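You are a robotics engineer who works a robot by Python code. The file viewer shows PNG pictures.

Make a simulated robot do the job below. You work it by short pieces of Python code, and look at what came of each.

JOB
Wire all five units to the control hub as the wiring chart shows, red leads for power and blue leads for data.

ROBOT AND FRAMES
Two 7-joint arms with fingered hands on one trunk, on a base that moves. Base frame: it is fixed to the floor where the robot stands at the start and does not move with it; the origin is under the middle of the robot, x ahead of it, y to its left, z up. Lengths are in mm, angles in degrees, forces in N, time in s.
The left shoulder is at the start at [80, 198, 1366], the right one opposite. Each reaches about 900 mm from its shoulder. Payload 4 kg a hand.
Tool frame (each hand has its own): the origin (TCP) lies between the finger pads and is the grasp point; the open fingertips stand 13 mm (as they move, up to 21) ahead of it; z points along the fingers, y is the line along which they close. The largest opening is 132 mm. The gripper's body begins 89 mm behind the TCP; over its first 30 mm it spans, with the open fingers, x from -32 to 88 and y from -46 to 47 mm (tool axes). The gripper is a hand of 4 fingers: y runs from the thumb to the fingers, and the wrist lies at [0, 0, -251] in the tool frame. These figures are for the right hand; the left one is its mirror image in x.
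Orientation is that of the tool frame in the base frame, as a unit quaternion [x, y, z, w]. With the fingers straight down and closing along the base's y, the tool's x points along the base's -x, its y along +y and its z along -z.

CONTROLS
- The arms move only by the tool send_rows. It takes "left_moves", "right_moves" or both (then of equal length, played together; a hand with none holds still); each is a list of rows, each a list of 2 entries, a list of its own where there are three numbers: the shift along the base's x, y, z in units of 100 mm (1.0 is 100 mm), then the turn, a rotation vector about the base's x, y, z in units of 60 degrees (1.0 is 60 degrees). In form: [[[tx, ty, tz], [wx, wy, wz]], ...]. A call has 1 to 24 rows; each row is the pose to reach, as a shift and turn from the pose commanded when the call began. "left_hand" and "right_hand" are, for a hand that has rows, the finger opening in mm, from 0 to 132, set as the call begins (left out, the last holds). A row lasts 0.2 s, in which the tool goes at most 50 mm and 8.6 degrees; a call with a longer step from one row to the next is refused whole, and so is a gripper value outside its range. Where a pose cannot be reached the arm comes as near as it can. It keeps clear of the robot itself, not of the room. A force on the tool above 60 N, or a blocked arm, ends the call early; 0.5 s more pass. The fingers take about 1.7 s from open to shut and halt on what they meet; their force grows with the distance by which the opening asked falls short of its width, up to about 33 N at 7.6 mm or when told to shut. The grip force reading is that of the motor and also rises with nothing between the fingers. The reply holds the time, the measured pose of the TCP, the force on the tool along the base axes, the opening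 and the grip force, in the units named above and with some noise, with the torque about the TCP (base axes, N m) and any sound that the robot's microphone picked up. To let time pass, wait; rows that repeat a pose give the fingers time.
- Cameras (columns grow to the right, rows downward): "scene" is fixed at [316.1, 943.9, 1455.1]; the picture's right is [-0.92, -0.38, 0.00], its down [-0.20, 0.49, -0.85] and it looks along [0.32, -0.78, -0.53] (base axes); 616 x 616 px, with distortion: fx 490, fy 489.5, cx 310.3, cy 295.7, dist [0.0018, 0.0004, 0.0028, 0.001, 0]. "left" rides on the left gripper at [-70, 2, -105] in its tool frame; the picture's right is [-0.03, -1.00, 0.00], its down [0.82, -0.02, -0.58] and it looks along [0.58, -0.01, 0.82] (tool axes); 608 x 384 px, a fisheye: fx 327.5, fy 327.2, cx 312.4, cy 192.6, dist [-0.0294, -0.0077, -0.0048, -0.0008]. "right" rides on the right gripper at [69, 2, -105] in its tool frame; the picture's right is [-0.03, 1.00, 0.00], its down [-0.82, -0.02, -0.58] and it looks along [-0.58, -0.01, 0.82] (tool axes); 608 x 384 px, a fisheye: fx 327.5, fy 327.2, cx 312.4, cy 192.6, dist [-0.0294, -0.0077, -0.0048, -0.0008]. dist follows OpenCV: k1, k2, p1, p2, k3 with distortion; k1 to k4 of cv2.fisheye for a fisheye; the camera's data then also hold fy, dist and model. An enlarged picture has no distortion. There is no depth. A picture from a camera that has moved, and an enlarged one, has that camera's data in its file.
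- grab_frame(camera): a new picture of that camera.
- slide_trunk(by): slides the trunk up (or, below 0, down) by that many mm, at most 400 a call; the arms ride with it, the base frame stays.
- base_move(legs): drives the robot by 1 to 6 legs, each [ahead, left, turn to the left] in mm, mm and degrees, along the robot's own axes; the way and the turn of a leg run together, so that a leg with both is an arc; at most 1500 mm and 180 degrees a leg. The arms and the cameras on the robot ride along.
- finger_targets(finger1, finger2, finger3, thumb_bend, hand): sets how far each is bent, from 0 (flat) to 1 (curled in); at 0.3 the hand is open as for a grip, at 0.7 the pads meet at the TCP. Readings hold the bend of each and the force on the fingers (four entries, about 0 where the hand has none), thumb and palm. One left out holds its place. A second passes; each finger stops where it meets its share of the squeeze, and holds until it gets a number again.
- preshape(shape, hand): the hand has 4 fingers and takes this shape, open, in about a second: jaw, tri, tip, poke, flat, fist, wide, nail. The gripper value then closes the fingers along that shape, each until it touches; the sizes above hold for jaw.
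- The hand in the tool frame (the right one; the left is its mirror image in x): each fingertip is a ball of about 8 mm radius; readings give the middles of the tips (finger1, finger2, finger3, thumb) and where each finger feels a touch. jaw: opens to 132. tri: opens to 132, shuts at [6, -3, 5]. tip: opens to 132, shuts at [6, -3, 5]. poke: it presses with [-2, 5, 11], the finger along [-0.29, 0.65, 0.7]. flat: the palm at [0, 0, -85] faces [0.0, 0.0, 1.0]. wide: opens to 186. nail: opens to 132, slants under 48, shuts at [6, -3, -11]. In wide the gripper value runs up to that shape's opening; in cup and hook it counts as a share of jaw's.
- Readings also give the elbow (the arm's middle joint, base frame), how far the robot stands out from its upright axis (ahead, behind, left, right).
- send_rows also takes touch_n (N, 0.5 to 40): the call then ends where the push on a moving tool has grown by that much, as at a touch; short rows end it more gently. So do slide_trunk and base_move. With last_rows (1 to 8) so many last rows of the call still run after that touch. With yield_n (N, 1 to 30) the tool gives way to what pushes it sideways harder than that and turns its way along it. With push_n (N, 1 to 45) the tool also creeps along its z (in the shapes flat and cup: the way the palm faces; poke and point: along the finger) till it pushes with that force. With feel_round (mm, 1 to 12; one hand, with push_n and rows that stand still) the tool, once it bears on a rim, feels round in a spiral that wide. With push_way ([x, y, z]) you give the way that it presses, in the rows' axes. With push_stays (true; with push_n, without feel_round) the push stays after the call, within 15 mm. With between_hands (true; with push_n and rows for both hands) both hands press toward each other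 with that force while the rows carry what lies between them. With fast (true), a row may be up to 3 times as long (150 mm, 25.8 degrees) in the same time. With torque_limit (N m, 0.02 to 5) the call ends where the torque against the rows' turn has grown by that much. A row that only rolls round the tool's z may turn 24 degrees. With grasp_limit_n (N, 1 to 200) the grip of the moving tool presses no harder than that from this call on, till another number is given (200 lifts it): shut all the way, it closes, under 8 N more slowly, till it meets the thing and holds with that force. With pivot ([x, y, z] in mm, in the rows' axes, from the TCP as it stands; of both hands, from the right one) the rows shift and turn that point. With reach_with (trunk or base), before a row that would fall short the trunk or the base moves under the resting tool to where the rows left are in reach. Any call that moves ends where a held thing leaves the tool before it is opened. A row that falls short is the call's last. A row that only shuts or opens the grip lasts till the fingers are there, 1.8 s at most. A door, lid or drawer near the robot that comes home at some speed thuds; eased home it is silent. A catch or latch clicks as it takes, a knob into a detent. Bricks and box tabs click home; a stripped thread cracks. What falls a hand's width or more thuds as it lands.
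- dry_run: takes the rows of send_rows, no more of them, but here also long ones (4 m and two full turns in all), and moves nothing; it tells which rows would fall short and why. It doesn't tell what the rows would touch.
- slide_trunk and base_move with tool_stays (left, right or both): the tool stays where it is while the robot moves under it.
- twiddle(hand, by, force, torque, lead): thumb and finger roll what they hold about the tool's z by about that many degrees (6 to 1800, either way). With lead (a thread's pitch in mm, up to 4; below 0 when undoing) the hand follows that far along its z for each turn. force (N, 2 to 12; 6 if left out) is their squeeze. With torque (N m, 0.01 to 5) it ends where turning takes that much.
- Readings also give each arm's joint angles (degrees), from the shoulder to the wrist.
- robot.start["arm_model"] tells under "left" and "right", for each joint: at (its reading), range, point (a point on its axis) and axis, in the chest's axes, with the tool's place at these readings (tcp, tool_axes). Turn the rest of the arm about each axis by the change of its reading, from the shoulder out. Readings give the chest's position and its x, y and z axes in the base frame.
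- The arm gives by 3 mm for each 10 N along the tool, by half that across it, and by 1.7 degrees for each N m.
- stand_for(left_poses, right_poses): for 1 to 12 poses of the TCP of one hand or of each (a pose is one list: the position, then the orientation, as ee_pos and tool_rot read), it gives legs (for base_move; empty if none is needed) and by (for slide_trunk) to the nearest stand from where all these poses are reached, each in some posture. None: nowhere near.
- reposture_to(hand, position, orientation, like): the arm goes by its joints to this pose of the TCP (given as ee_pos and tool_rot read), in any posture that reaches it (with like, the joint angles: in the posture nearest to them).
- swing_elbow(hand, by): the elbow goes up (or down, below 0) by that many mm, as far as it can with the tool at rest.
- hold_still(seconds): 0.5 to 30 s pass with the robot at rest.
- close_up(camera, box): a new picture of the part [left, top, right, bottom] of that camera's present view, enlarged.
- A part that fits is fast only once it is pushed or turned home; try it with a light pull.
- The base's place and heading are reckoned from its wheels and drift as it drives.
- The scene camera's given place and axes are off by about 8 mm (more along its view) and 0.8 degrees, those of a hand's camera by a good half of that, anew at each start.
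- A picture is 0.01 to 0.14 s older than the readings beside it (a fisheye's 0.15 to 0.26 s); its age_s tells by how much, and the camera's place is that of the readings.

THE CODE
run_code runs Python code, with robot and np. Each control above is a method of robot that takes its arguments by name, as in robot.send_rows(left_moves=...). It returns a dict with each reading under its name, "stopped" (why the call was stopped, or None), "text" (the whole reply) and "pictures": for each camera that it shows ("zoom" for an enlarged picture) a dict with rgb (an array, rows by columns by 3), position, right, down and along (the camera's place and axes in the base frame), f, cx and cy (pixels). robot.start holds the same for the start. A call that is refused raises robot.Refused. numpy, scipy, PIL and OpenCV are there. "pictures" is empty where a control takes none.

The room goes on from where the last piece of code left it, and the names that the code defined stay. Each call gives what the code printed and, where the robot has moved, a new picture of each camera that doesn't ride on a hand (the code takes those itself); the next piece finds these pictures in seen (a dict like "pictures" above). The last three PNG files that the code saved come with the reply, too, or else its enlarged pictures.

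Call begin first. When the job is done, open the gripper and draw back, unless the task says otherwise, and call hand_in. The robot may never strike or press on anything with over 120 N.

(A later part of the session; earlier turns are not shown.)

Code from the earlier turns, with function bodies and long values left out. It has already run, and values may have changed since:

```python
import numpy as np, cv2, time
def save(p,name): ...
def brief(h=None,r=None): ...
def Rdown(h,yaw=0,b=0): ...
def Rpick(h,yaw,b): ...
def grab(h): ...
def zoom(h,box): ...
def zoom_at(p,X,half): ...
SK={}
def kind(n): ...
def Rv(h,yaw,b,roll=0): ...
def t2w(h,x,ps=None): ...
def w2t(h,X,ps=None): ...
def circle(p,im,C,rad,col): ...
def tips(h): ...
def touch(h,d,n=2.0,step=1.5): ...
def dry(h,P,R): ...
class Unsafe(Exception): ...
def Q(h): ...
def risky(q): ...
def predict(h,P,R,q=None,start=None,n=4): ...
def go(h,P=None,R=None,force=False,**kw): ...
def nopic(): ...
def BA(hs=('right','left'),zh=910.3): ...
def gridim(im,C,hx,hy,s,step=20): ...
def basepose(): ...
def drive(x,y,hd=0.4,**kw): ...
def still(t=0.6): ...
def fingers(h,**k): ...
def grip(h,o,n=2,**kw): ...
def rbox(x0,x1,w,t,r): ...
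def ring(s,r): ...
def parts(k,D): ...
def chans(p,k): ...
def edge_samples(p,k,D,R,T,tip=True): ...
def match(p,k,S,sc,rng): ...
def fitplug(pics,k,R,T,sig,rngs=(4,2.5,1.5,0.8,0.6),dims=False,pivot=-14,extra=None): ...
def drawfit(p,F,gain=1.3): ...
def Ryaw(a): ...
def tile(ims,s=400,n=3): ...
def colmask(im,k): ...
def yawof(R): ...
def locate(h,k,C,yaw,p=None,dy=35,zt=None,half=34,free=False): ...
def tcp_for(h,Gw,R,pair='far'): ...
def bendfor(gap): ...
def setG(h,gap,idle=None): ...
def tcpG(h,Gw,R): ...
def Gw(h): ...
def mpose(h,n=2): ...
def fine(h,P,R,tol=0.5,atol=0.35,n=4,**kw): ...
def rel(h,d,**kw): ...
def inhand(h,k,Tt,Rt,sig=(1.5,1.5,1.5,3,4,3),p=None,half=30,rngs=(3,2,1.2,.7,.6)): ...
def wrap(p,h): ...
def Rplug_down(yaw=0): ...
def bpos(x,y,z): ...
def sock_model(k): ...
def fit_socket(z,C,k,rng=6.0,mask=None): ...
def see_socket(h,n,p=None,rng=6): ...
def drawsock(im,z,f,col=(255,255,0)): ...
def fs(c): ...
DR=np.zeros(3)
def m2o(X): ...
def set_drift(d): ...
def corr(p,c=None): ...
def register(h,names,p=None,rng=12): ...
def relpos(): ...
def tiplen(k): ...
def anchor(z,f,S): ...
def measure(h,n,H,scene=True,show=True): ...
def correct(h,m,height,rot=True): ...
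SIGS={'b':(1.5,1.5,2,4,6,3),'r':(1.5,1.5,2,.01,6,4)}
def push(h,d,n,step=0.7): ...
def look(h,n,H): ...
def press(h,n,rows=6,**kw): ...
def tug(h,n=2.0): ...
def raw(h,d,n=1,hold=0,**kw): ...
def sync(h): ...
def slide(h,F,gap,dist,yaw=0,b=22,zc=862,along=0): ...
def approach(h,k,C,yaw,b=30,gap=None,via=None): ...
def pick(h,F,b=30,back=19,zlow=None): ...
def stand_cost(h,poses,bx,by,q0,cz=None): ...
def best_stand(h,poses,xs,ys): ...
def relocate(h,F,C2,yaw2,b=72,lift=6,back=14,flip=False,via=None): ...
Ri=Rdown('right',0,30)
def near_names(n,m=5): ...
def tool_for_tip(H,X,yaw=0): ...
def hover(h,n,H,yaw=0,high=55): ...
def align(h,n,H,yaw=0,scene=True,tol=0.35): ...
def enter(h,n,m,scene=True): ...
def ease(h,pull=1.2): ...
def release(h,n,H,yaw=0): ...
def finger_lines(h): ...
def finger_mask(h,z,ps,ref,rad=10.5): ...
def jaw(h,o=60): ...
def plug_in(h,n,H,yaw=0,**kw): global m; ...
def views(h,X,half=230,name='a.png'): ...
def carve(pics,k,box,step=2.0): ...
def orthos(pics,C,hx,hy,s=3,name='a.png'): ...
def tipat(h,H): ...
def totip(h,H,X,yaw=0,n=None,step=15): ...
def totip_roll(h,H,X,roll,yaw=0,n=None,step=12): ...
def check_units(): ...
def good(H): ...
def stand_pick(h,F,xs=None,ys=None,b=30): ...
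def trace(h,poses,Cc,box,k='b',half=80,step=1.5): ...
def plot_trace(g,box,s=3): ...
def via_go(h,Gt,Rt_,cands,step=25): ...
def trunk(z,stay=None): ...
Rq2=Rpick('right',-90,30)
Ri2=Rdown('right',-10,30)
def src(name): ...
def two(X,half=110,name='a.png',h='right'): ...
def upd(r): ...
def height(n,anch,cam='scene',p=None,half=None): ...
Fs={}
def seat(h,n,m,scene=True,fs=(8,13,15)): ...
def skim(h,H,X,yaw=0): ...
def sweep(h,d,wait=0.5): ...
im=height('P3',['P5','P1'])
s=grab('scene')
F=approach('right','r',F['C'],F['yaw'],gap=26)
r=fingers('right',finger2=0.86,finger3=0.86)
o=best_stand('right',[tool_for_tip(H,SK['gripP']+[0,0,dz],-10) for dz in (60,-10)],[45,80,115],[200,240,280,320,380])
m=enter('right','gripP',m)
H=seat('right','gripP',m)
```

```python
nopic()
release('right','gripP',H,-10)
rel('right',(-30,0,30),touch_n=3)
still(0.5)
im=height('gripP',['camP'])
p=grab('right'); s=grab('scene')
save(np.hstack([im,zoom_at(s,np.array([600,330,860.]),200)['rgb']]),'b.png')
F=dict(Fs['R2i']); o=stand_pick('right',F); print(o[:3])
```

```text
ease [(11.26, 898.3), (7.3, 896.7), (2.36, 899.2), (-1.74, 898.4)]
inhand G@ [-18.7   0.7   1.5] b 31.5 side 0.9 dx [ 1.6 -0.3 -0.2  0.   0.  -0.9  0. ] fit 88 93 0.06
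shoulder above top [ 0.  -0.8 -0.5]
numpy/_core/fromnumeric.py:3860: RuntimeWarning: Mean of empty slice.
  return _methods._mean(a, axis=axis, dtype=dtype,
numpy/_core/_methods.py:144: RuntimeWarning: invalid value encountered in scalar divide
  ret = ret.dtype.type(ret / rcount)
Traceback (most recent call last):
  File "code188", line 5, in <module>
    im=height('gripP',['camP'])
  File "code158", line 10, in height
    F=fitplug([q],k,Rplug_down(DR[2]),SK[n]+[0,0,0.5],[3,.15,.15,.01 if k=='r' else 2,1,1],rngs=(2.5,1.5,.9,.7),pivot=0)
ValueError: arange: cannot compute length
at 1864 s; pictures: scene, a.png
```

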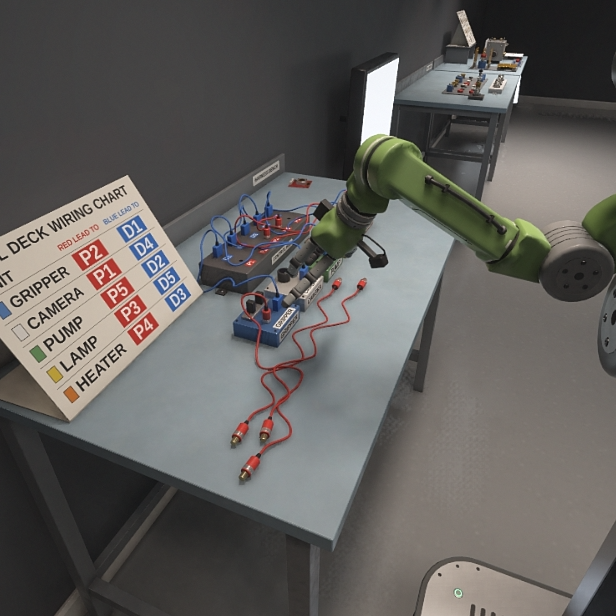

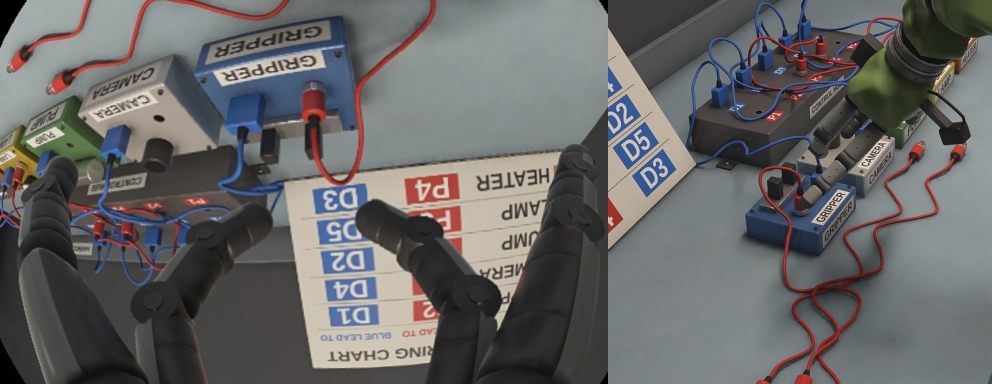

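```python
nopic()
def height(n,anch=(),cam='scene',p=None,half=None):
    k='r' if kind(n)=='P' else 'b'
    p=p or grab(cam); half=half or (100 if cam=='scene' else 30)
    z=zoom_at(p,SK[n]+[0,0,14],half); es=[]
    for a in anch:
        f=see_socket(cam,a,p,6)
        if f and f['n']>=30: es.append(SK[a]-f['P'])
    e=np.mean(es,0) if es else np.zeros(3); q=dict(z); q['position']=z['position']+e
    F=fitplug([q],k,Rplug_down(DR[2]),SK[n]+[0,0,0.5],[3,.15,.15,.01 if k=='r' else 2,1,1],rngs=(2.5,1.5,.9,.7),pivot=0)
    print(n,cam,'shoulder above top',(F['T']-SK[n]).round(2),'tilt',F['x'][3:6].round(1),'fit',F['n'],F['N'],'anchors',np.round(es,1).tolist())
    return drawfit(q,F)
im=height('gripP')
s=grab('scene')
F=locate('scene','r',(580,-13),-90,s,dy=35,half=100)
save(np.hstack([im,zoom_at(s,np.array([600,330,860.]),170)['rgb']]),'b.png')
o=stand_pick('right',F); print(o[:3])
```

```text
gripP scene shoulder above top [-0.07 -0.03 -0.6 ] tilt [ 0.  -0.3 -0.7] fit 119 121 anchors []
plug r C [576.8  -2.1 858.2] yaw -90.1 fit 61 77 0.12 score 0.54
0.6 60 408.63982110067366 [[0, -1, 43, 45, -26, -107, -143], [0, 4, 37, 34, -30, -100, -137]]
1.0 120 408.63982110067366 [[0, -17, 51, 55, -25, -108, -144], [0, -13, 47, 44, -29, -101, -138]]
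(np.float64(0.6357156537706787), 60, np.float64(408.63982110067366))
at 1864 s; pictures: b.png
```

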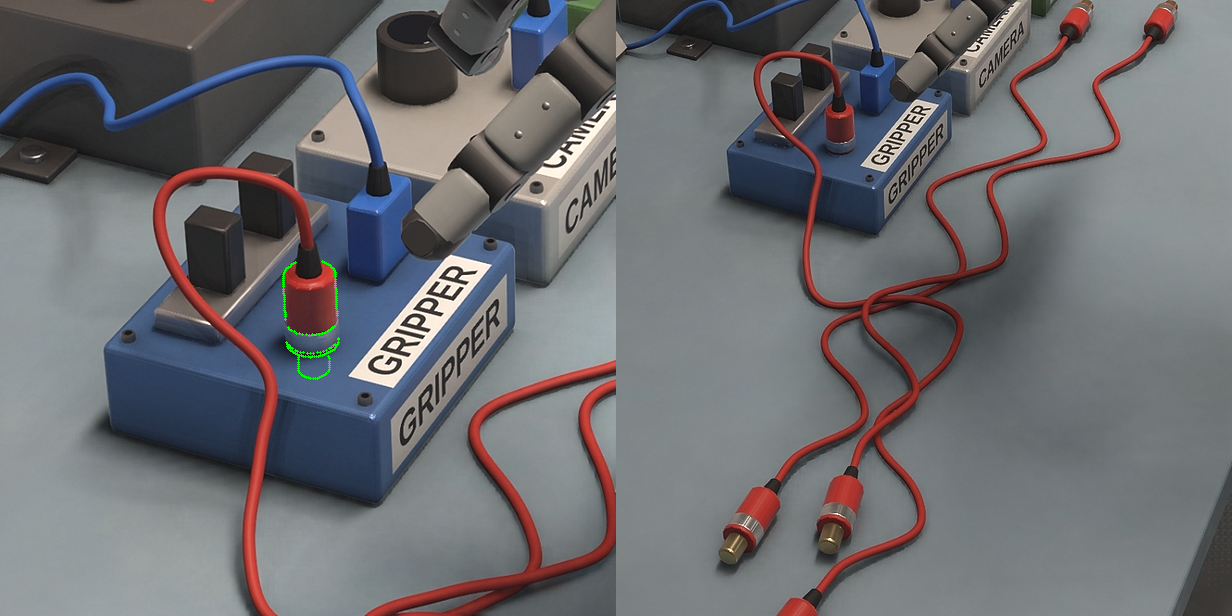

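```python
nopic()
sync('right')
Rp=Rpick('right',-90,30)
via_go('right',np.array([575,5,965.]),Rp,[(np.array([570,150,1020.]),Rpick('right',-50,60)),(np.array([570,120,1000.]),Rpick('right',-80,55)),(np.array([570,150,1000.]),Rq2)])
brief('right')
F=approach('right','r',(578,-12),-90,gap=26); brief('right')
```

```text
[ 570.  150. 1020.] False 3
[ 570.  120. 1000.] True 13
right t 1872.4 pos [576.1, 0.6, 986.6] z [0.002, -0.865, -0.501] y [-1.0, -0.004, 0.002] F [0.0, -0.4, -0.1] T [0.03, -0.02, -0.04] open 186.2 gf 0.1 ff [0.1, 0.0, 0.0, 0.1, 0.1, 0.0] J [-3.0, 0.8, 29.8, 70.4, -18.2, -123.0, -145.1] stop None
plug r C [578.3 -13.  858.2] yaw -89.8 fit 164 165 0.06 score 0.74
right t 1874.8 pos [580.7, -11.0, 935.4] z [0.001, -0.866, -0.5] y [-1.0, -0.003, 0.003] F [0.0, -0.1, 0.1] T [0.01, -0.01, -0.02] open 187.3 gf 0.1 ff [0.1, 0.1, 0.0, 0.1, 0.1, 0.1] J [-1.3, 3.4, 25.0, 64.0, -22.4, -114.2, -143.3] stop None
at 1875 s; pictures: scene, a.png
```

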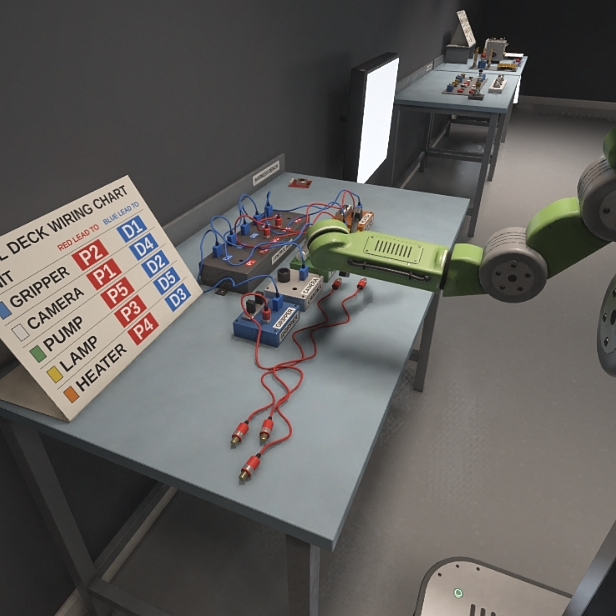

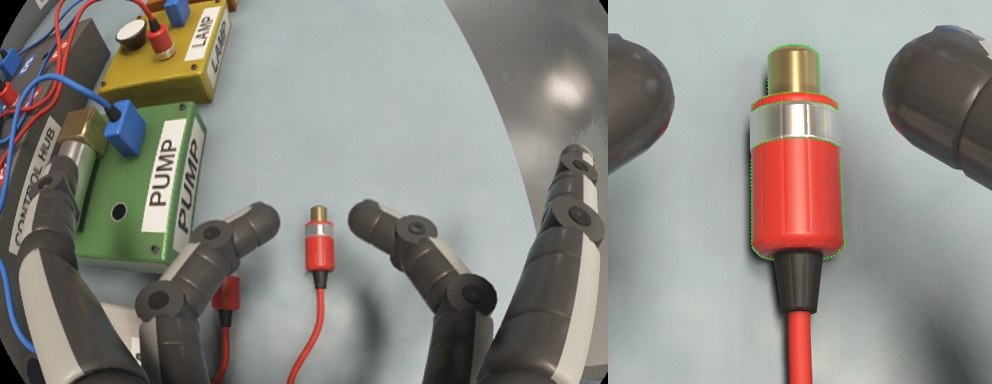

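```python
nopic()
H=pick('right',F,back=21.5)
good(H); brief('right')
```

```text
plug r C [577.9 -13.6 858.2] yaw -90.1 fit 158 159 0.07 score 0.7
corr [  1.8   1.2 -14.9]
plug r C [578.9 -15.3 857.3] yaw -90.0 fit 149 160 0.06 score 0.69
touched True Gz 860.1 G in plug [-21.9  -0.5   3.3] [0.1, 0.1, 0.0, 0.0]
forces [0.0, 9.8, 9.7, 0.0] [[-18.3, 13.9, 4.2], [-19.1, -13.1, 3.9]]
inhand G@ [-19.8   0.2   1. ] b 29.0 side -0.4 dx [-2.2 -0.7  2.2  0.   1.8  0.1  0. ] fit 112 112 0.05
inhand G@ [-19.8   0.2   1. ] b 29.5 side -0.2 dx [-0.   0.   0.1  0.  -0.5 -0.1  0. ] fit 112 112 0.05
right t 1885.5 pos [575.1, -9.0, 912.3] z [-0.002, -0.866, -0.5] y [-1.0, 0.005, -0.005] F [-0.7, -0.1, -0.1] T [-0.02, 0.02, 0.03] open 186.5 gf 10.2 ff [0.1, 9.8, 9.7, 0.0, 0.0, 0.0] J [-1.6, 4.1, 23.4, 61.1, -23.2, -112.1, -140.4] stop None
at 1886 s; pictures: scene, a.png
```

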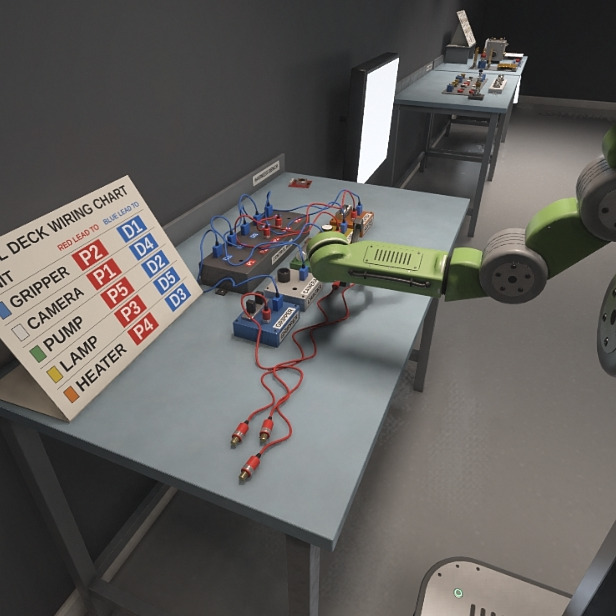

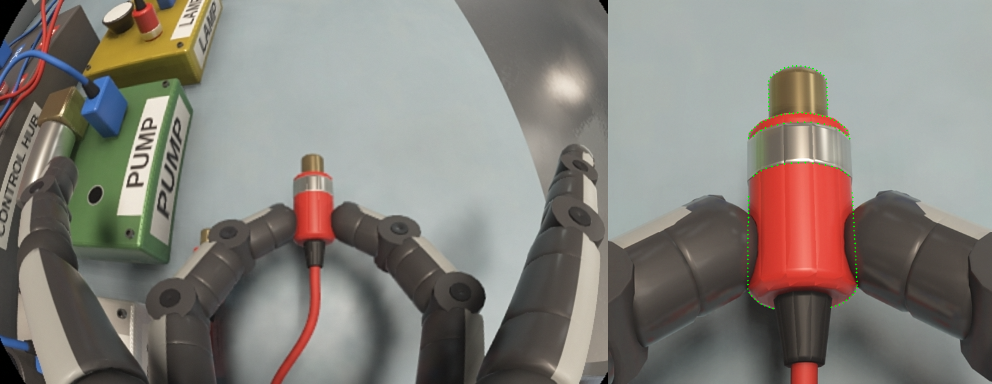

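```python
nopic()
r=fingers('right',finger2=0.86,finger3=0.86); print(r['right_finger forces'])
sync('right'); rel('right',(-10,40,50),step=20)
via_go('right',np.array([610,115,1000.]),Ri2,[(np.array([570,90,990.]),Rpick('right',-50,60)),(np.array([565,80,985.]),Rpick('right',-80,55))])
brief('right')
o=best_stand('right',[tool_for_tip(H,SK['camP']+[0,0,dz],-10) for dz in (60,-10)],[66,100],[200,240,280,320,380]); print(o[:3])
p=two([650,150,920],200)
```

```text
[0.1, 9.8, 9.9, 0.1, 0.0, 0.0]
[570.  90. 990.] False 3
[565.  80. 985.] True 23
right t 1895.3 pos [592.2, 118.8, 997.3] z [0.493, -0.086, -0.866] y [0.173, 0.985, 0.001] F [0.7, 0.0, 0.7] T [-0.04, 0.0, -0.03] open 186.5 gf 9.7 ff [0.0, 9.8, 9.8, 0.0, 0.0, 0.0] J [9.7, -27.6, 57.1, 88.9, 33.5, -107.2, -54.5] stop None
0.0 66 380 [[7, -9, 52, 69, 29, -98, -57], [7, -10, 47, 62, 23, -84, -62]]
0.6 100 380 [[7, -17, 55, 75, 30, -100, -57], [7, -18, 50, 68, 23, -85, -63]]
(np.float64(0.0037267799624994377), 66, 380)
at 1896 s; pictures: scene, a.png
```

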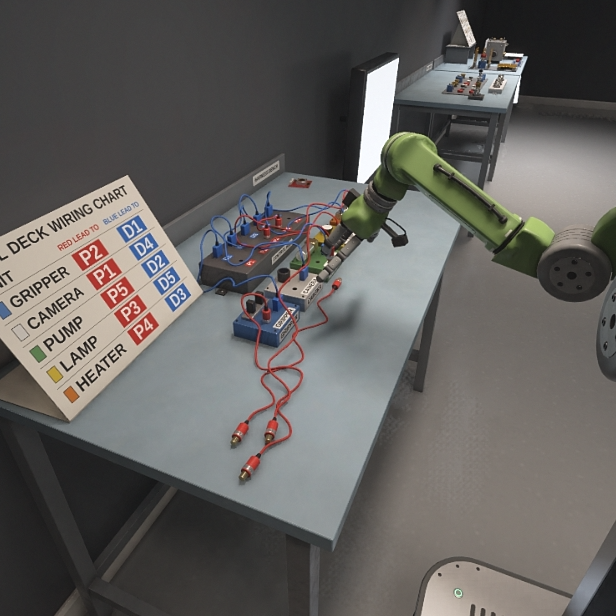

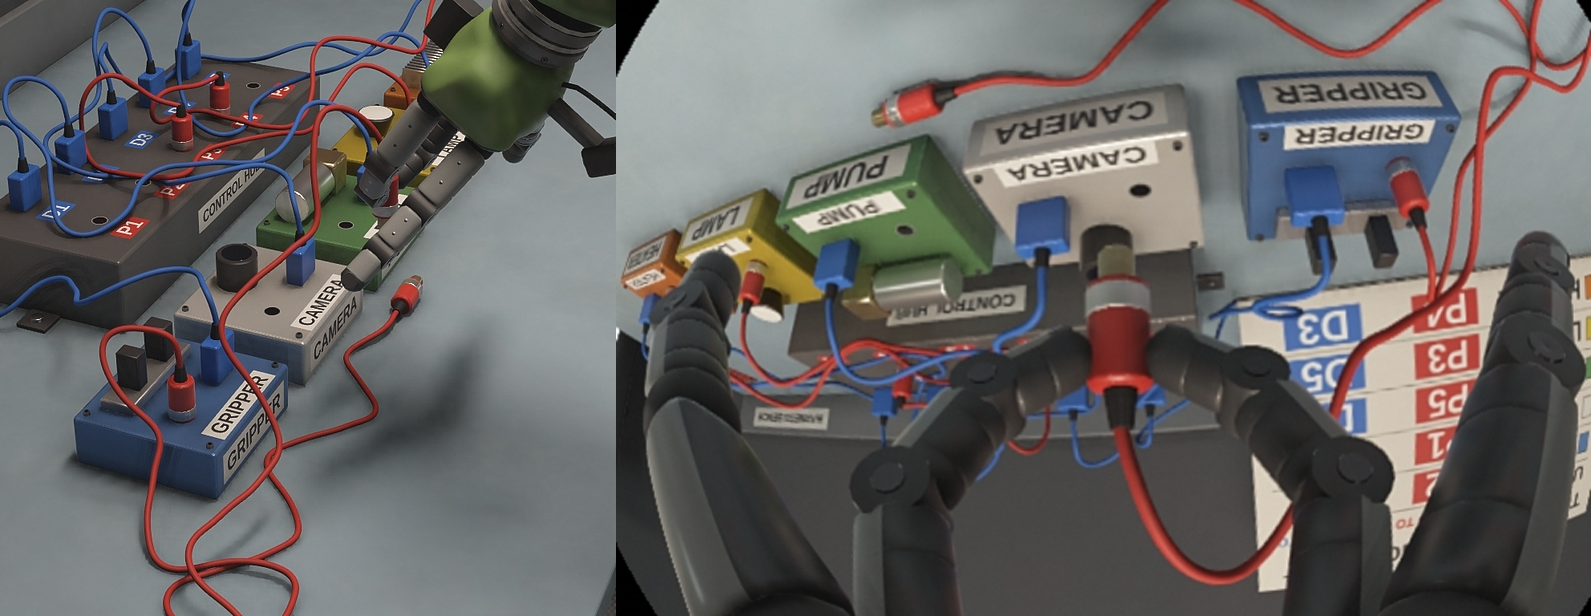

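```python
nopic()
H=hover('right','camP',H,-10)
brief('right')
```

```text
inhand G@ [-19.7   0.3   0.8] b 30.7 side -0.5 dx [-0.  -0.1  0.2  0.  -1.3  0.3  0. ] fit 112 114 0.03
drift [-0.99  2.26  0.45] ['camP', 'pumpP'] res 0.33
right t 1898.0 pos [661.3, 115.7, 964.7] z [0.484, -0.087, -0.871] y [0.174, 0.985, -0.002] F [0.7, 0.6, -0.6] T [-0.04, 0.0, 0.02] open 186.5 gf 9.5 ff [0.0, 9.8, 9.7, 0.1, 0.0, 0.0] J [8.5, -12.5, 50.2, 74.2, 29.1, -99.2, -57.0] stop None
at 1898 s; pictures: scene, a.png
```

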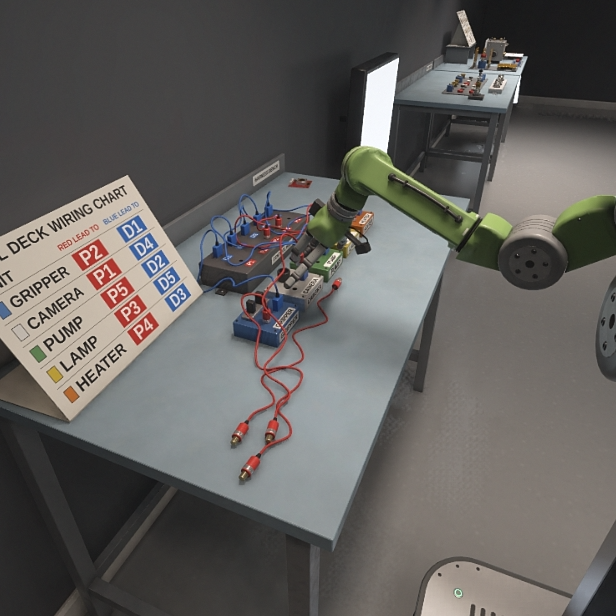

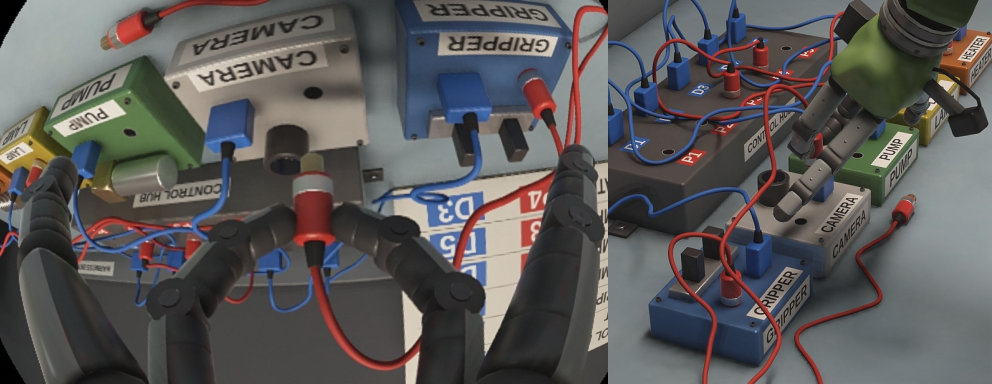

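```python
nopic()
m=align('right','camP',H,-10)
m=enter('right','camP',m)
H=seat('right','camP',m)
```

```text
tip [2.1, -0.3, 10.0] tilt [0.1, -0.2, 0.0] sock 48 edges [112, 30] slide -0.2
tip [-0.9, 0.2, 4.0] tilt [0.4, 0.2, 0.0] sock 36 edges [112, 33] slide 0.1
tip [-0.5, -0.8, 4.9] tilt [0.3, 0.4, 0.0] sock 41 edges [114, 32] slide 1.1
tip [0.9, 1.1, 4.4] tilt [0.3, 0.1, 0.0] sock 40 edges [113, 37] slide 2.1
tip [1.5, -0.6, 5.9] tilt [0.3, 0.1, 0.0] sock 48 edges [113, 32] slide 0.4
tip [-0.2, 0.7, 4.1] tilt [0.3, 0.2, 0.0] sock 37 edges [112, 33] slide -0.8
down False [1.2, -0.1, 1.3]
press 3 None [1.1 0.8 0. ] [0.3, -1.1, 2.3] [0.0, 10.1, 9.9, 0.0] []
tip [0.0, 0.0, -3.9] tilt [2.4, -3.0, 0.0] sock 31 edges [96, 60] slide 2.5
press 8 [-0.5, -2.0, 6.3] [0.1, 10.7, 11.3, 0.1] None
tip [0.2, 0.1, -5.9] tilt [2.5, -2.2, 0.0] sock 34 edges [86, 54] slide 1.5
press 13 [-0.6, -0.6, 11.1] [0.0, 11.5, 12.4, 0.1] None
tip [0.2, 0.2, -7.5] tilt [3.0, -0.9, 0.0] sock 25 edges [88, 52] slide 0.4
HEARD 1921.3 heard: snap
press 15 [-0.8, -1.6, 13.8] [0.1, 11.7, 13.0, 0.1] None
home [-0.2, -1.3, 11.2] [0.0, 11.3, 12.8, 0.0] None
inhand G@ [-15.7  -2.8  -0.1] b 31.7 side -0.3 dx [-1.2  0.4 -0.1  0.  -0.6  2.8  0. ] fit 88 90 0.04
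shoulder above top [ 0.1  0.5 -0.5]
at 1923 s; pictures: scene, a.png
```

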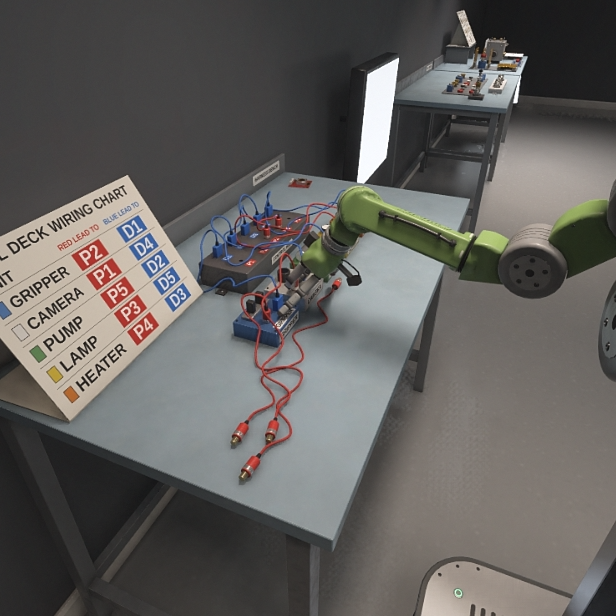

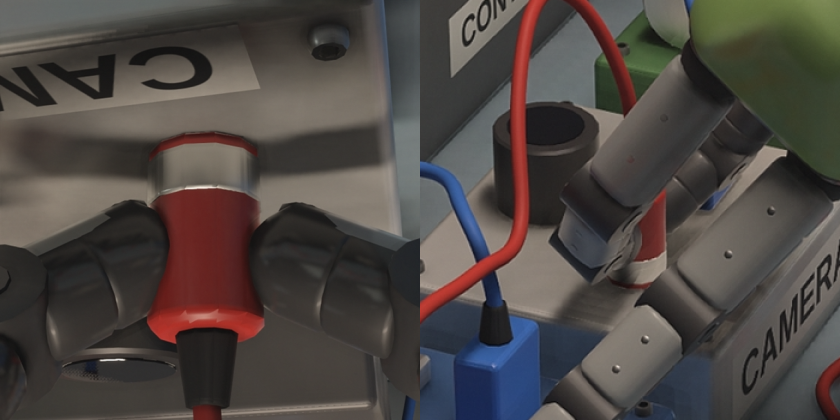

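```python
nopic()
release('right','camP',H,-10)
rel('right',(-40,0,40),touch_n=3)
sync('right'); go('right',tcpG('right',[600,60,1060],Ri2),Ri2,step=25)
still(0.5)
im=height('camP',['pumpP'])
s=grab('scene')
for nm,c,y in (('R3o',(570,543),87),('R2o',(573,470),90),('R1o',(616,493),92)):
    Fs[nm]=locate('scene','r',c,y,s,dy=35,half=70)
save(np.hstack([im,zoom_at(s,np.array([600,370,860.]),190)['rgb']]),'b.png')
```

```text
ease [(11.73, 896.3), (6.49, 897.2), (2.98, 897.6), (-1.17, 897.6), (-2.91, 899.2)]
inhand G@ [-17.7  -2.8   0. ] b 31.3 side -0.7 dx [ 2.  -0.1 -0.1  0.   0.4  0.4  0. ] fit 87 87 0.04
shoulder above top [-0.  -0.1  0.2]
Traceback (most recent call last):
  File "code195", line 4, in <module>
    sync('right'); go('right',tcpG('right',[600,60,1060],Ri2),Ri2,step=25)
                   ~~^^^^^^^^^^^^^^^^^^^^^^^^^^^^^^^^^^^^^^^^^^^^^^^^^^^^^
Unsafe: [([11.0, -30.0, 65.0, 89.0, 39.0, -115.0, -52.0], 0), ([14.0, -29.0, 66.0, 88.0, 41.0, -116.0, -53.0], 0), ([17.0, -28.0, 66.0, 88.0, 43.0, -117.0, -55.0], 0), ([20.0, -28.0, 67.0, 87.0, 44.0, -119.0, -57.0], 0)]
at 1938 s; pictures: scene, a.png
```

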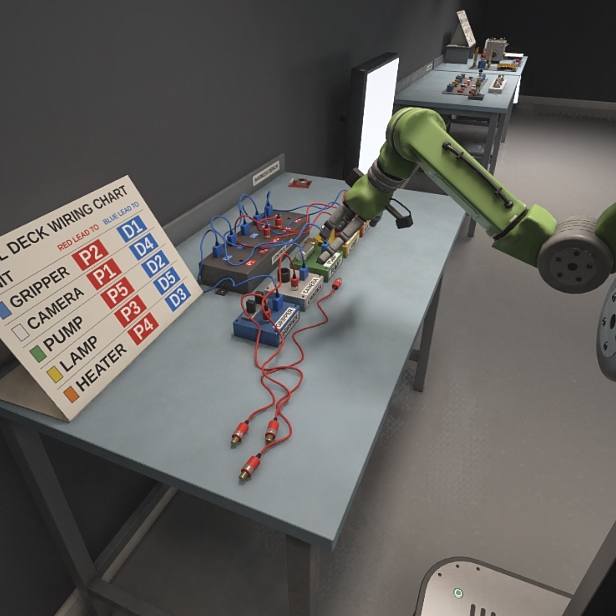

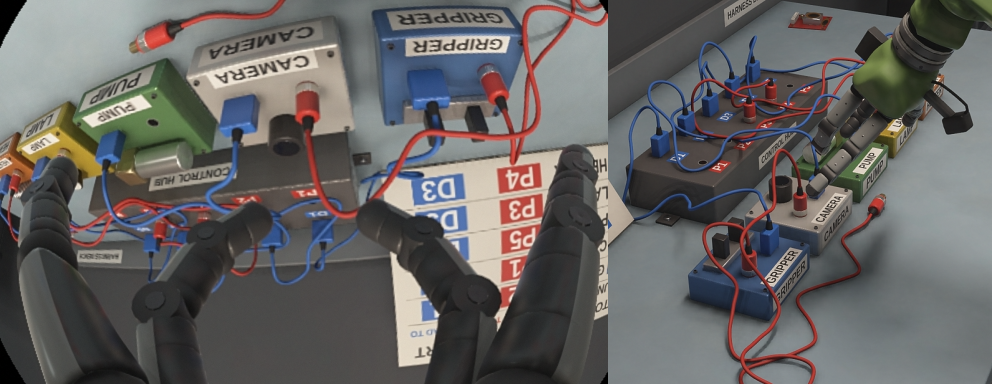

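```python
nopic()
still(0.5)
im=height('camP',['pumpP'])
s=grab('scene')
for nm,c,y in (('R3o',(570,543),87),('R2o',(573,470),90),('R1o',(616,493),92)):
    Fs[nm]=locate('scene','r',c,y,s,dy=35,half=70)
save(np.hstack([im,zoom_at(s,np.array([600,370,860.]),190)['rgb']]),'b.png')
o=stand_pick('right',Fs['R2o']); print(o[:3]); brief('right')
```

```text
camP scene shoulder above top [ 0.08  0.01 -0.2 ] tilt [ 0. -1.  0.] fit 111 117 anchors []
plug r C [565.  544.5 858.2] yaw 85.5 fit 159 165 0.08 score 0.59
plug r C [567.8 469.9 858.2] yaw 103.8 fit 129 147 0.08 score 0.55
plug r C [611.9 494.1 858.2] yaw 92.8 fit 140 158 0.07 score 0.58
1.0 120 361.40604017644364 [[-13, -6, 55, 35, 94, -106, 28], [-13, 0, 47, 28, 91, -99, 17]]
1.6 120 461.40604017644364 [[0, -11, 63, 29, 99, -121, 27], [0, -4, 53, 24, 95, -114, 16]]
(np.float64(0.9545247400683886), 120, np.float64(361.40604017644364))
right t 1938.7 pos [588.1, 126.3, 1038.7] z [0.502, -0.08, -0.861] y [0.175, 0.985, 0.011] F [-0.2, 0.2, 0.4] T [0.01, 0.0, -0.01] open 186.5 gf 0.2 ff [0.1, 0.1, 0.0, 0.1, 0.0, 0.0] J [8.8, -30.3, 64.7, 89.5, 37.0, -114.1, -49.8] stop None
at 1939 s; pictures: scene, b.png
```

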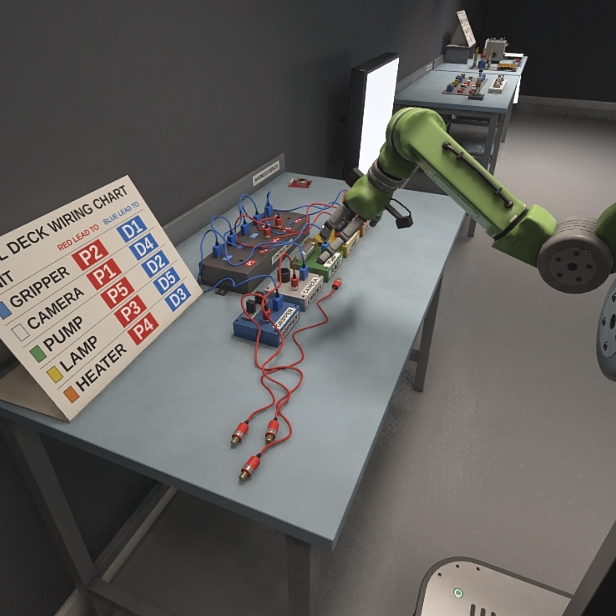

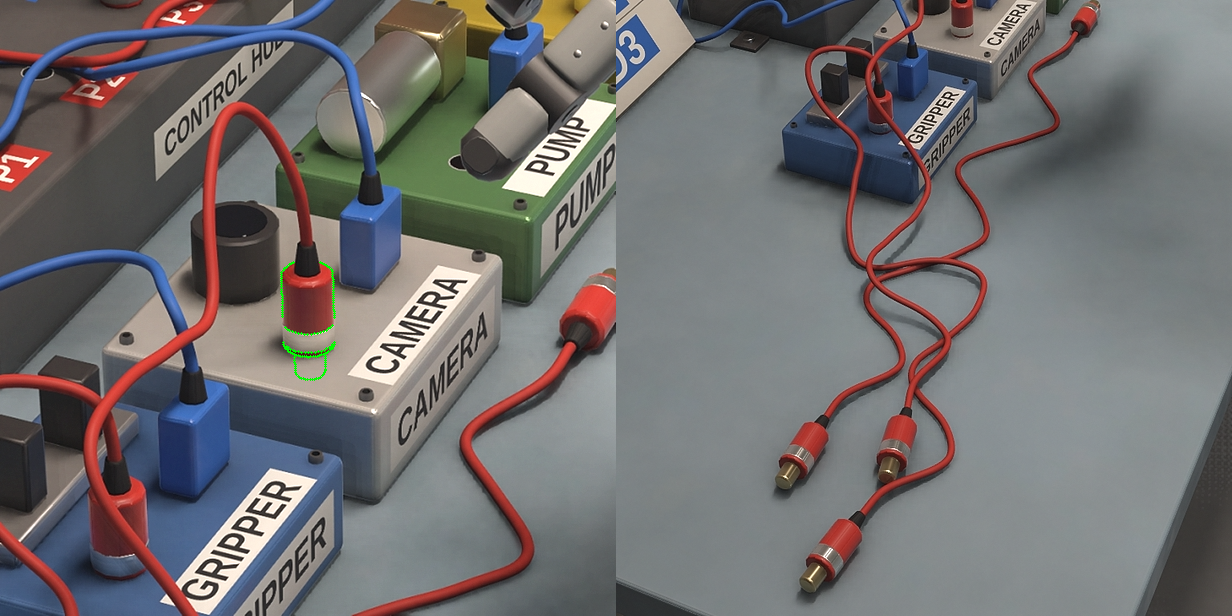

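```python
nopic()
F=Fs['R2o']
sync('right'); go('right',tcpG('right',[600,250,1050],Ri),Ri,step=25)
drive(112,370); sync('right'); brief('right')
Rp=Rpick('right',F['yaw'],30)
via_go('right',np.r_[F['C'][:2]+[0,-5],975],Rp,[(np.array([600,400,1030.]),Rpick('right',60,50)),(np.array([590,420,1020.]),Rpick('right',90,55))])
brief('right')
F=approach('right','r',F['C'],F['yaw'],gap=25); brief('right')
```

```text
base [115.4, 374.1, 1.2] None
right t 1943.3 pos [628.0, 240.0, 1048.3] z [0.504, 0.003, -0.864] y [0.003, 1.0, 0.005] F [-0.3, -0.6, -0.4] T [-0.03, 0.02, -0.01] open 186.5 gf 0.0 ff [0.1, 0.0, 0.0, 0.0, 0.1, 0.0] J [-10.2, -32.0, 67.7, 89.0, 33.4, -116.6, -41.2] stop None
[ 600.  400. 1030.] False 39
[ 590.  420. 1020.] True 32
right t 1948.7 pos [568.4, 469.0, 989.9] z [-0.207, 0.843, -0.497] y [0.972, 0.237, -0.002] F [0.3, 0.5, 0.2] T [0.03, -0.01, 0.02] open 186.5 gf 0.1 ff [0.0, 0.0, 0.1, 0.0, 0.1, 0.0] J [-9.4, -13.3, 73.5, 27.8, 96.7, -112.1, 33.3] stop None
plug r C [567.7 468.8 858.2] yaw 103.3 fit 153 163 0.06 score 0.74
right t 1951.0 pos [571.6, 468.5, 931.5] z [-0.209, 0.842, -0.497] y [0.971, 0.238, -0.005] F [0.0, -0.3, 0.4] T [0.03, -0.02, 0.0] open 186.5 gf 0.0 ff [0.1, 0.0, 0.1, 0.0, 0.0, 0.0] J [-9.4, -7.2, 62.2, 25.0, 93.8, -106.5, 23.7] stop None
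at 1951 s; pictures: scene, a.png
```

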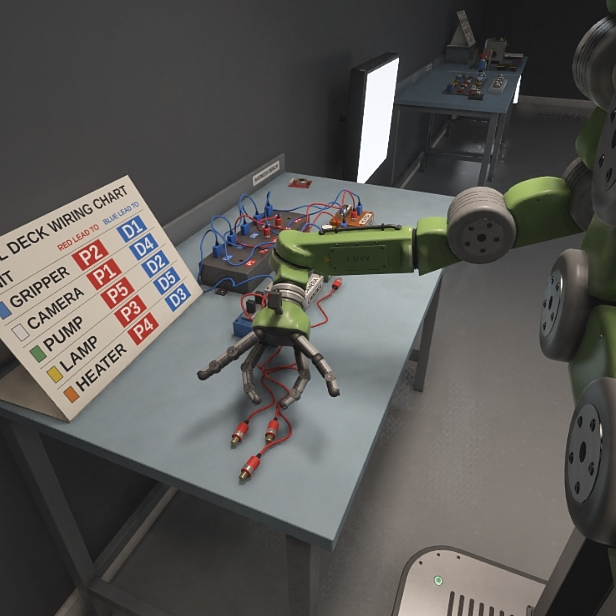

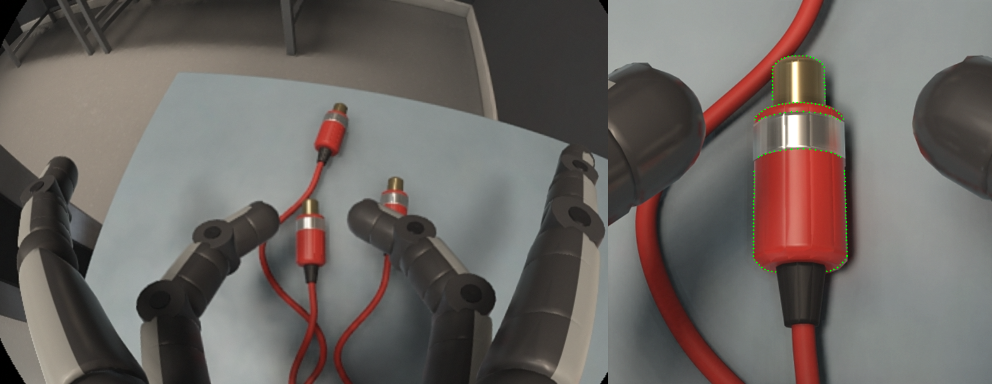

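```python
nopic()
H=pick('right',F,back=21.5)
good(H); brief('right')
```

```text
plug r C [568.3 470.8 858.2] yaw 103.5 fit 155 160 0.05 score 0.69
corr [  0.9   2.4 -14.1]
plug r C [567.7 470.2 857.6] yaw 103.4 fit 149 160 0.05 score 0.69
touched False Gz 858.6 G in plug [-21.7   0.1   1.7] [0.1, 0.1, 0.1, 0.1]
forces [0.0, 9.8, 9.7, 0.0] [[-17.7, 12.9, 3.1], [-18.1, -14.1, 4.0]]
inhand G@ [-20.4  -0.    0.4] b 30.1 side 2.9 dx [-1.3  0.   1.2 -0.   0.4 -3.   0. ] fit 113 114 0.05
inhand G@ [-20.3  -0.1   0.5] b 29.6 side 3.1 dx [-0.1  0.  -0.   0.   0.5 -0.2  0. ] fit 109 113 0.05
right t 1960.8 pos [566.9, 469.2, 913.7] z [-0.198, 0.841, -0.504] y [0.973, 0.231, 0.003] F [0.1, -0.1, -0.2] T [0.02, -0.01, -0.01] open 186.5 gf 9.8 ff [0.0, 9.8, 9.8, 0.0, 0.0, 0.0] J [-9.7, -7.3, 59.9, 25.4, 92.6, -104.0, 20.8] stop None
at 1961 s; pictures: scene, a.png
```

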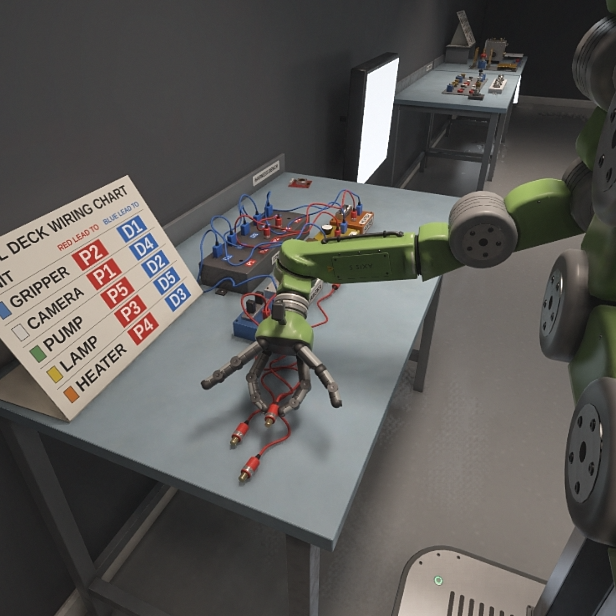

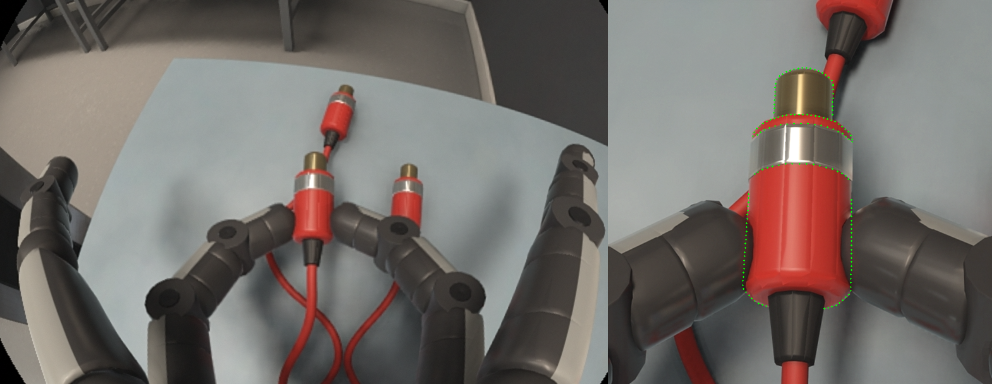

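```python
nopic()
r=fingers('right',finger2=0.86,finger3=0.86); print(r['right_finger forces'])
sync('right')
rel('right',(10,-40,110),step=25)
via_go('right',np.array([640,340,1080.]),Ri,[(np.array([600,390,1060.]),Rpick('right',60,45)),(np.array([600,390,1060.]),Rpick('right',90,55))])
trunk(1450); sync('right'); brief('right')
R42=Rdown('right',0,42)
go('right',[665,250,1215],R42,step=20)
p=two([720,180,1020],230); brief('right')
```

```text
[0.0, 11.3, 11.3, 0.1, 0.0, 0.0]
[ 600.  390. 1060.] False 35
[ 600.  390. 1060.] True 23
chest [116.4, 374.3, 1427.3] None
right t 1971.4 pos [623.1, 340.7, 1126.5] z [0.491, -0.009, -0.871] y [0.008, 1.0, -0.006] F [0.8, -0.8, -0.2] T [0.02, -0.04, 0.0] open 186.5 gf 11.6 ff [0.0, 11.2, 11.2, 0.0, 0.1, 0.1] J [-27.5, -22.9, 69.0, 82.6, 31.2, -127.7, -21.9] stop None
right t 1974.0 pos [662.3, 248.5, 1214.9] z [0.673, 0.0, -0.74] y [-0.005, 1.0, -0.004] F [0.4, -0.5, 0.1] T [0.0, 0.0, 0.03] open 186.5 gf 11.2 ff [0.0, 11.1, 11.2, 0.0, 0.0, 0.0] J [-12.1, -23.6, 71.1, 93.2, 33.6, -122.9, -39.3] stop None
at 1974 s; pictures: scene, a.png
```

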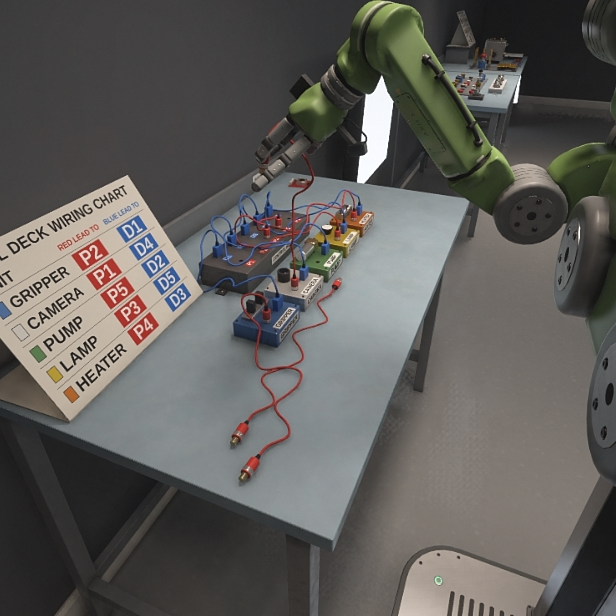

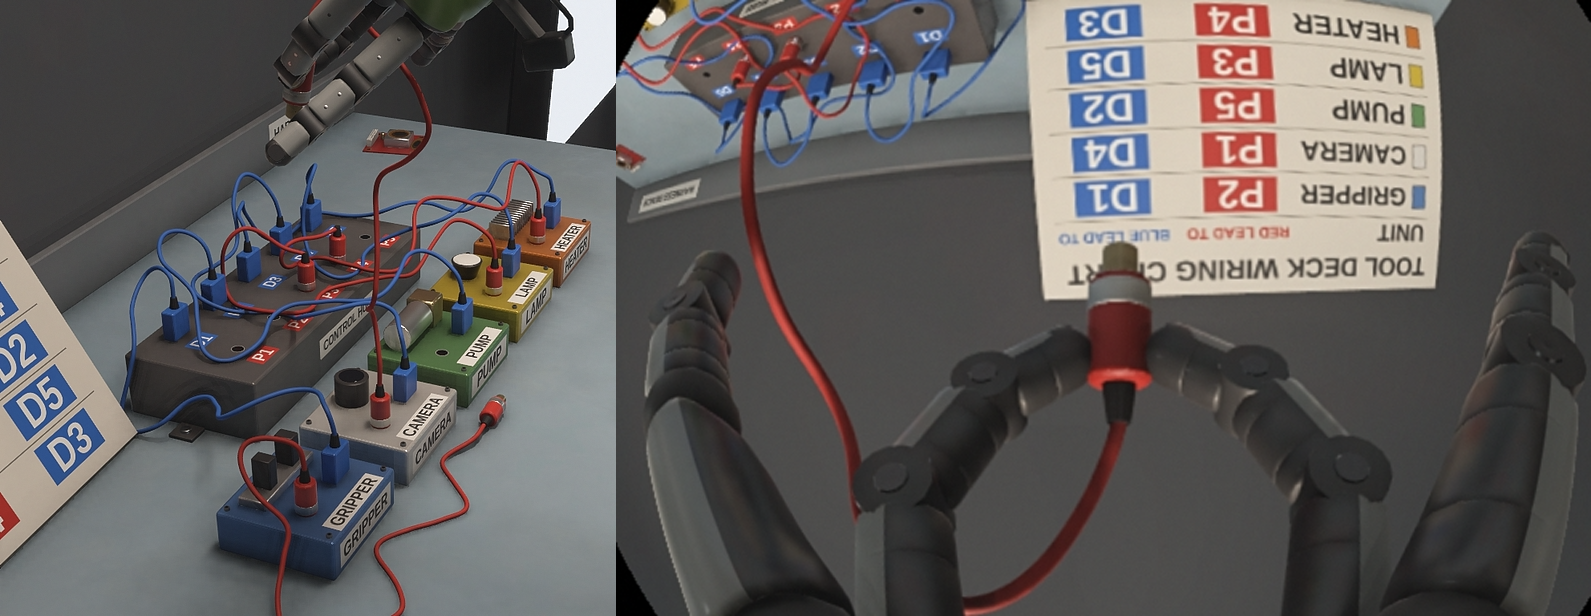

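```python
nopic()
drive(115,200); drive(188,120); sync('right'); brief('right')
go('right',tcpG('right',[800,0,1190],Ri),Ri,step=25)
p=two([780,60,1040],230); brief('right')
```

```text
base [110.9, 199.5, 1.8] None
base [190.9, 120.6, 1.9] None
right t 1978.5 pos [742.3, -4.8, 1214.3] z [0.672, 0.007, -0.741] y [-0.011, 1.0, 0.0] F [0.0, -0.8, -0.5] T [0.03, 0.01, 0.01] open 186.5 gf 11.7 ff [0.0, 11.2, 11.3, 0.1, 0.0, 0.0] J [-11.8, -23.6, 71.2, 93.0, 34.0, -122.9, -39.2] stop None
right t 1980.1 pos [782.6, -0.9, 1183.2] z [0.5, 0.0, -0.866] y [0.0, 1.0, 0.0] F [-0.1, -0.2, -0.4] T [-0.01, -0.01, -0.01] open 186.5 gf 11.0 ff [0.0, 11.1, 11.2, 0.0, 0.1, 0.1] J [-10.0, -9.9, 73.2, 69.9, 41.4, -130.5, -33.9] stop None
at 1980 s; pictures: scene, a.png
```

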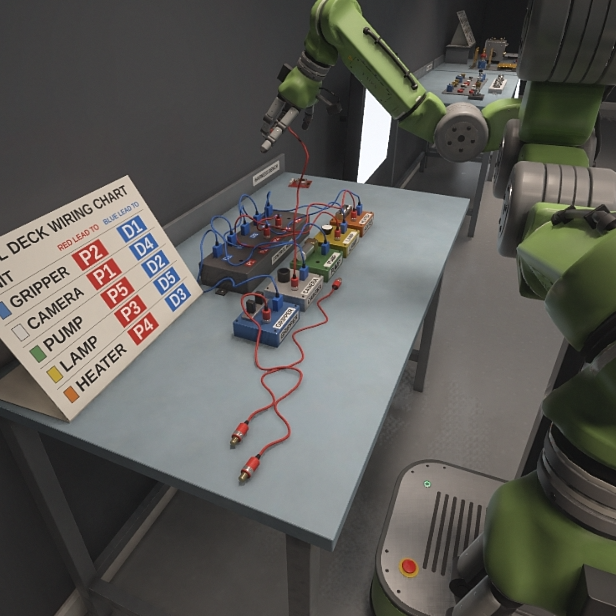

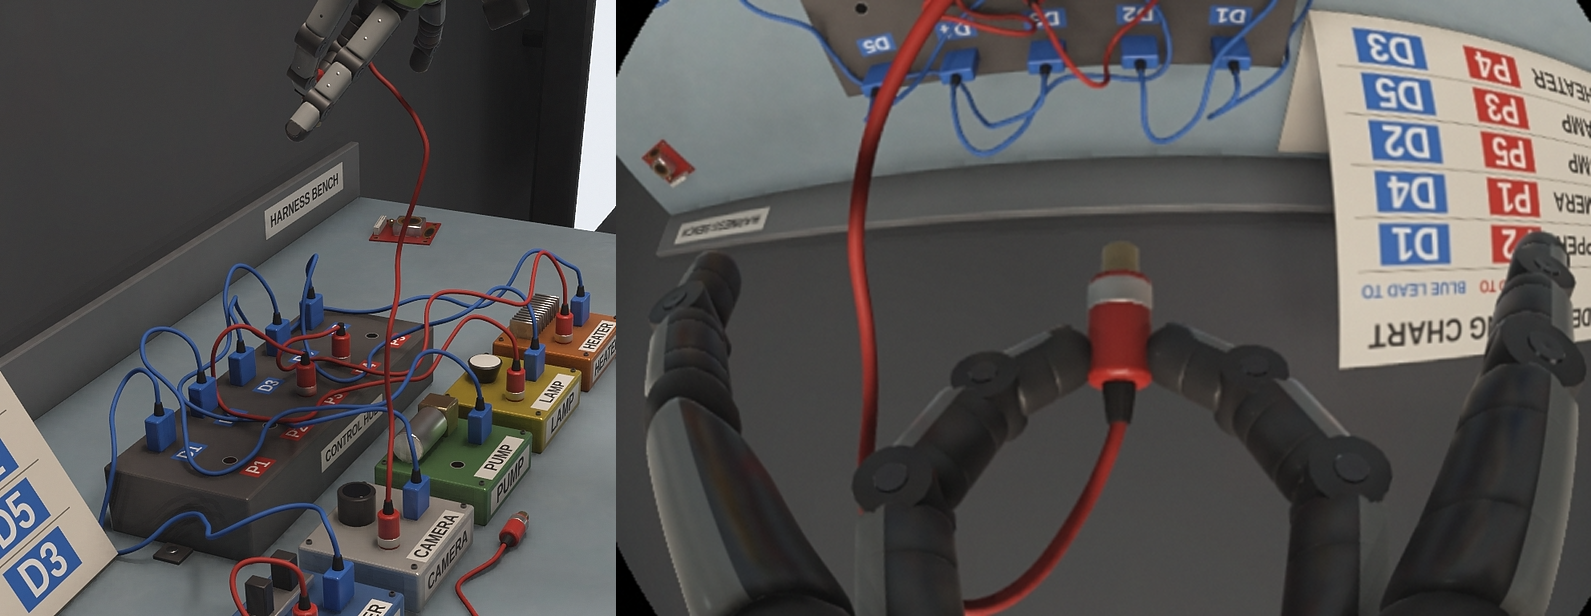

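```python
nopic()
trunk(1345); sync('right')
go('right',tcpG('right',[835,60,1075],Ri),Ri,step=20)
p=two([790,40,980],200); H=inhand('right','r',H['Tt'],H['Rt'],sig=SIGS['r'],p=p)
register('right',['P5','P2','P1'],p,14); brief('right')
```

```text
chest [194.9, 117.7, 1346.1] None
inhand G@ [-21.1   0.2   0.7] b 30.2 side 1.8 dx [ 0.8 -0.2 -0.3  0.  -0.6  1.3  0. ] fit 111 111 0.05
drift [-2.92  3.78  0.31] ['P5', 'P1'] res 0.72
right t 1984.1 pos [815.6, 60.9, 1070.3] z [0.5, 0.001, -0.866] y [-0.002, 1.0, -0.001] F [-0.1, 0.5, -0.2] T [0.0, 0.01, -0.02] open 186.5 gf 11.4 ff [0.0, 11.2, 11.1, 0.0, 0.0, 0.1] J [-17.0, 0.2, 63.5, 63.1, 32.3, -121.2, -33.4] stop None
at 1984 s; pictures: scene, a.png
```

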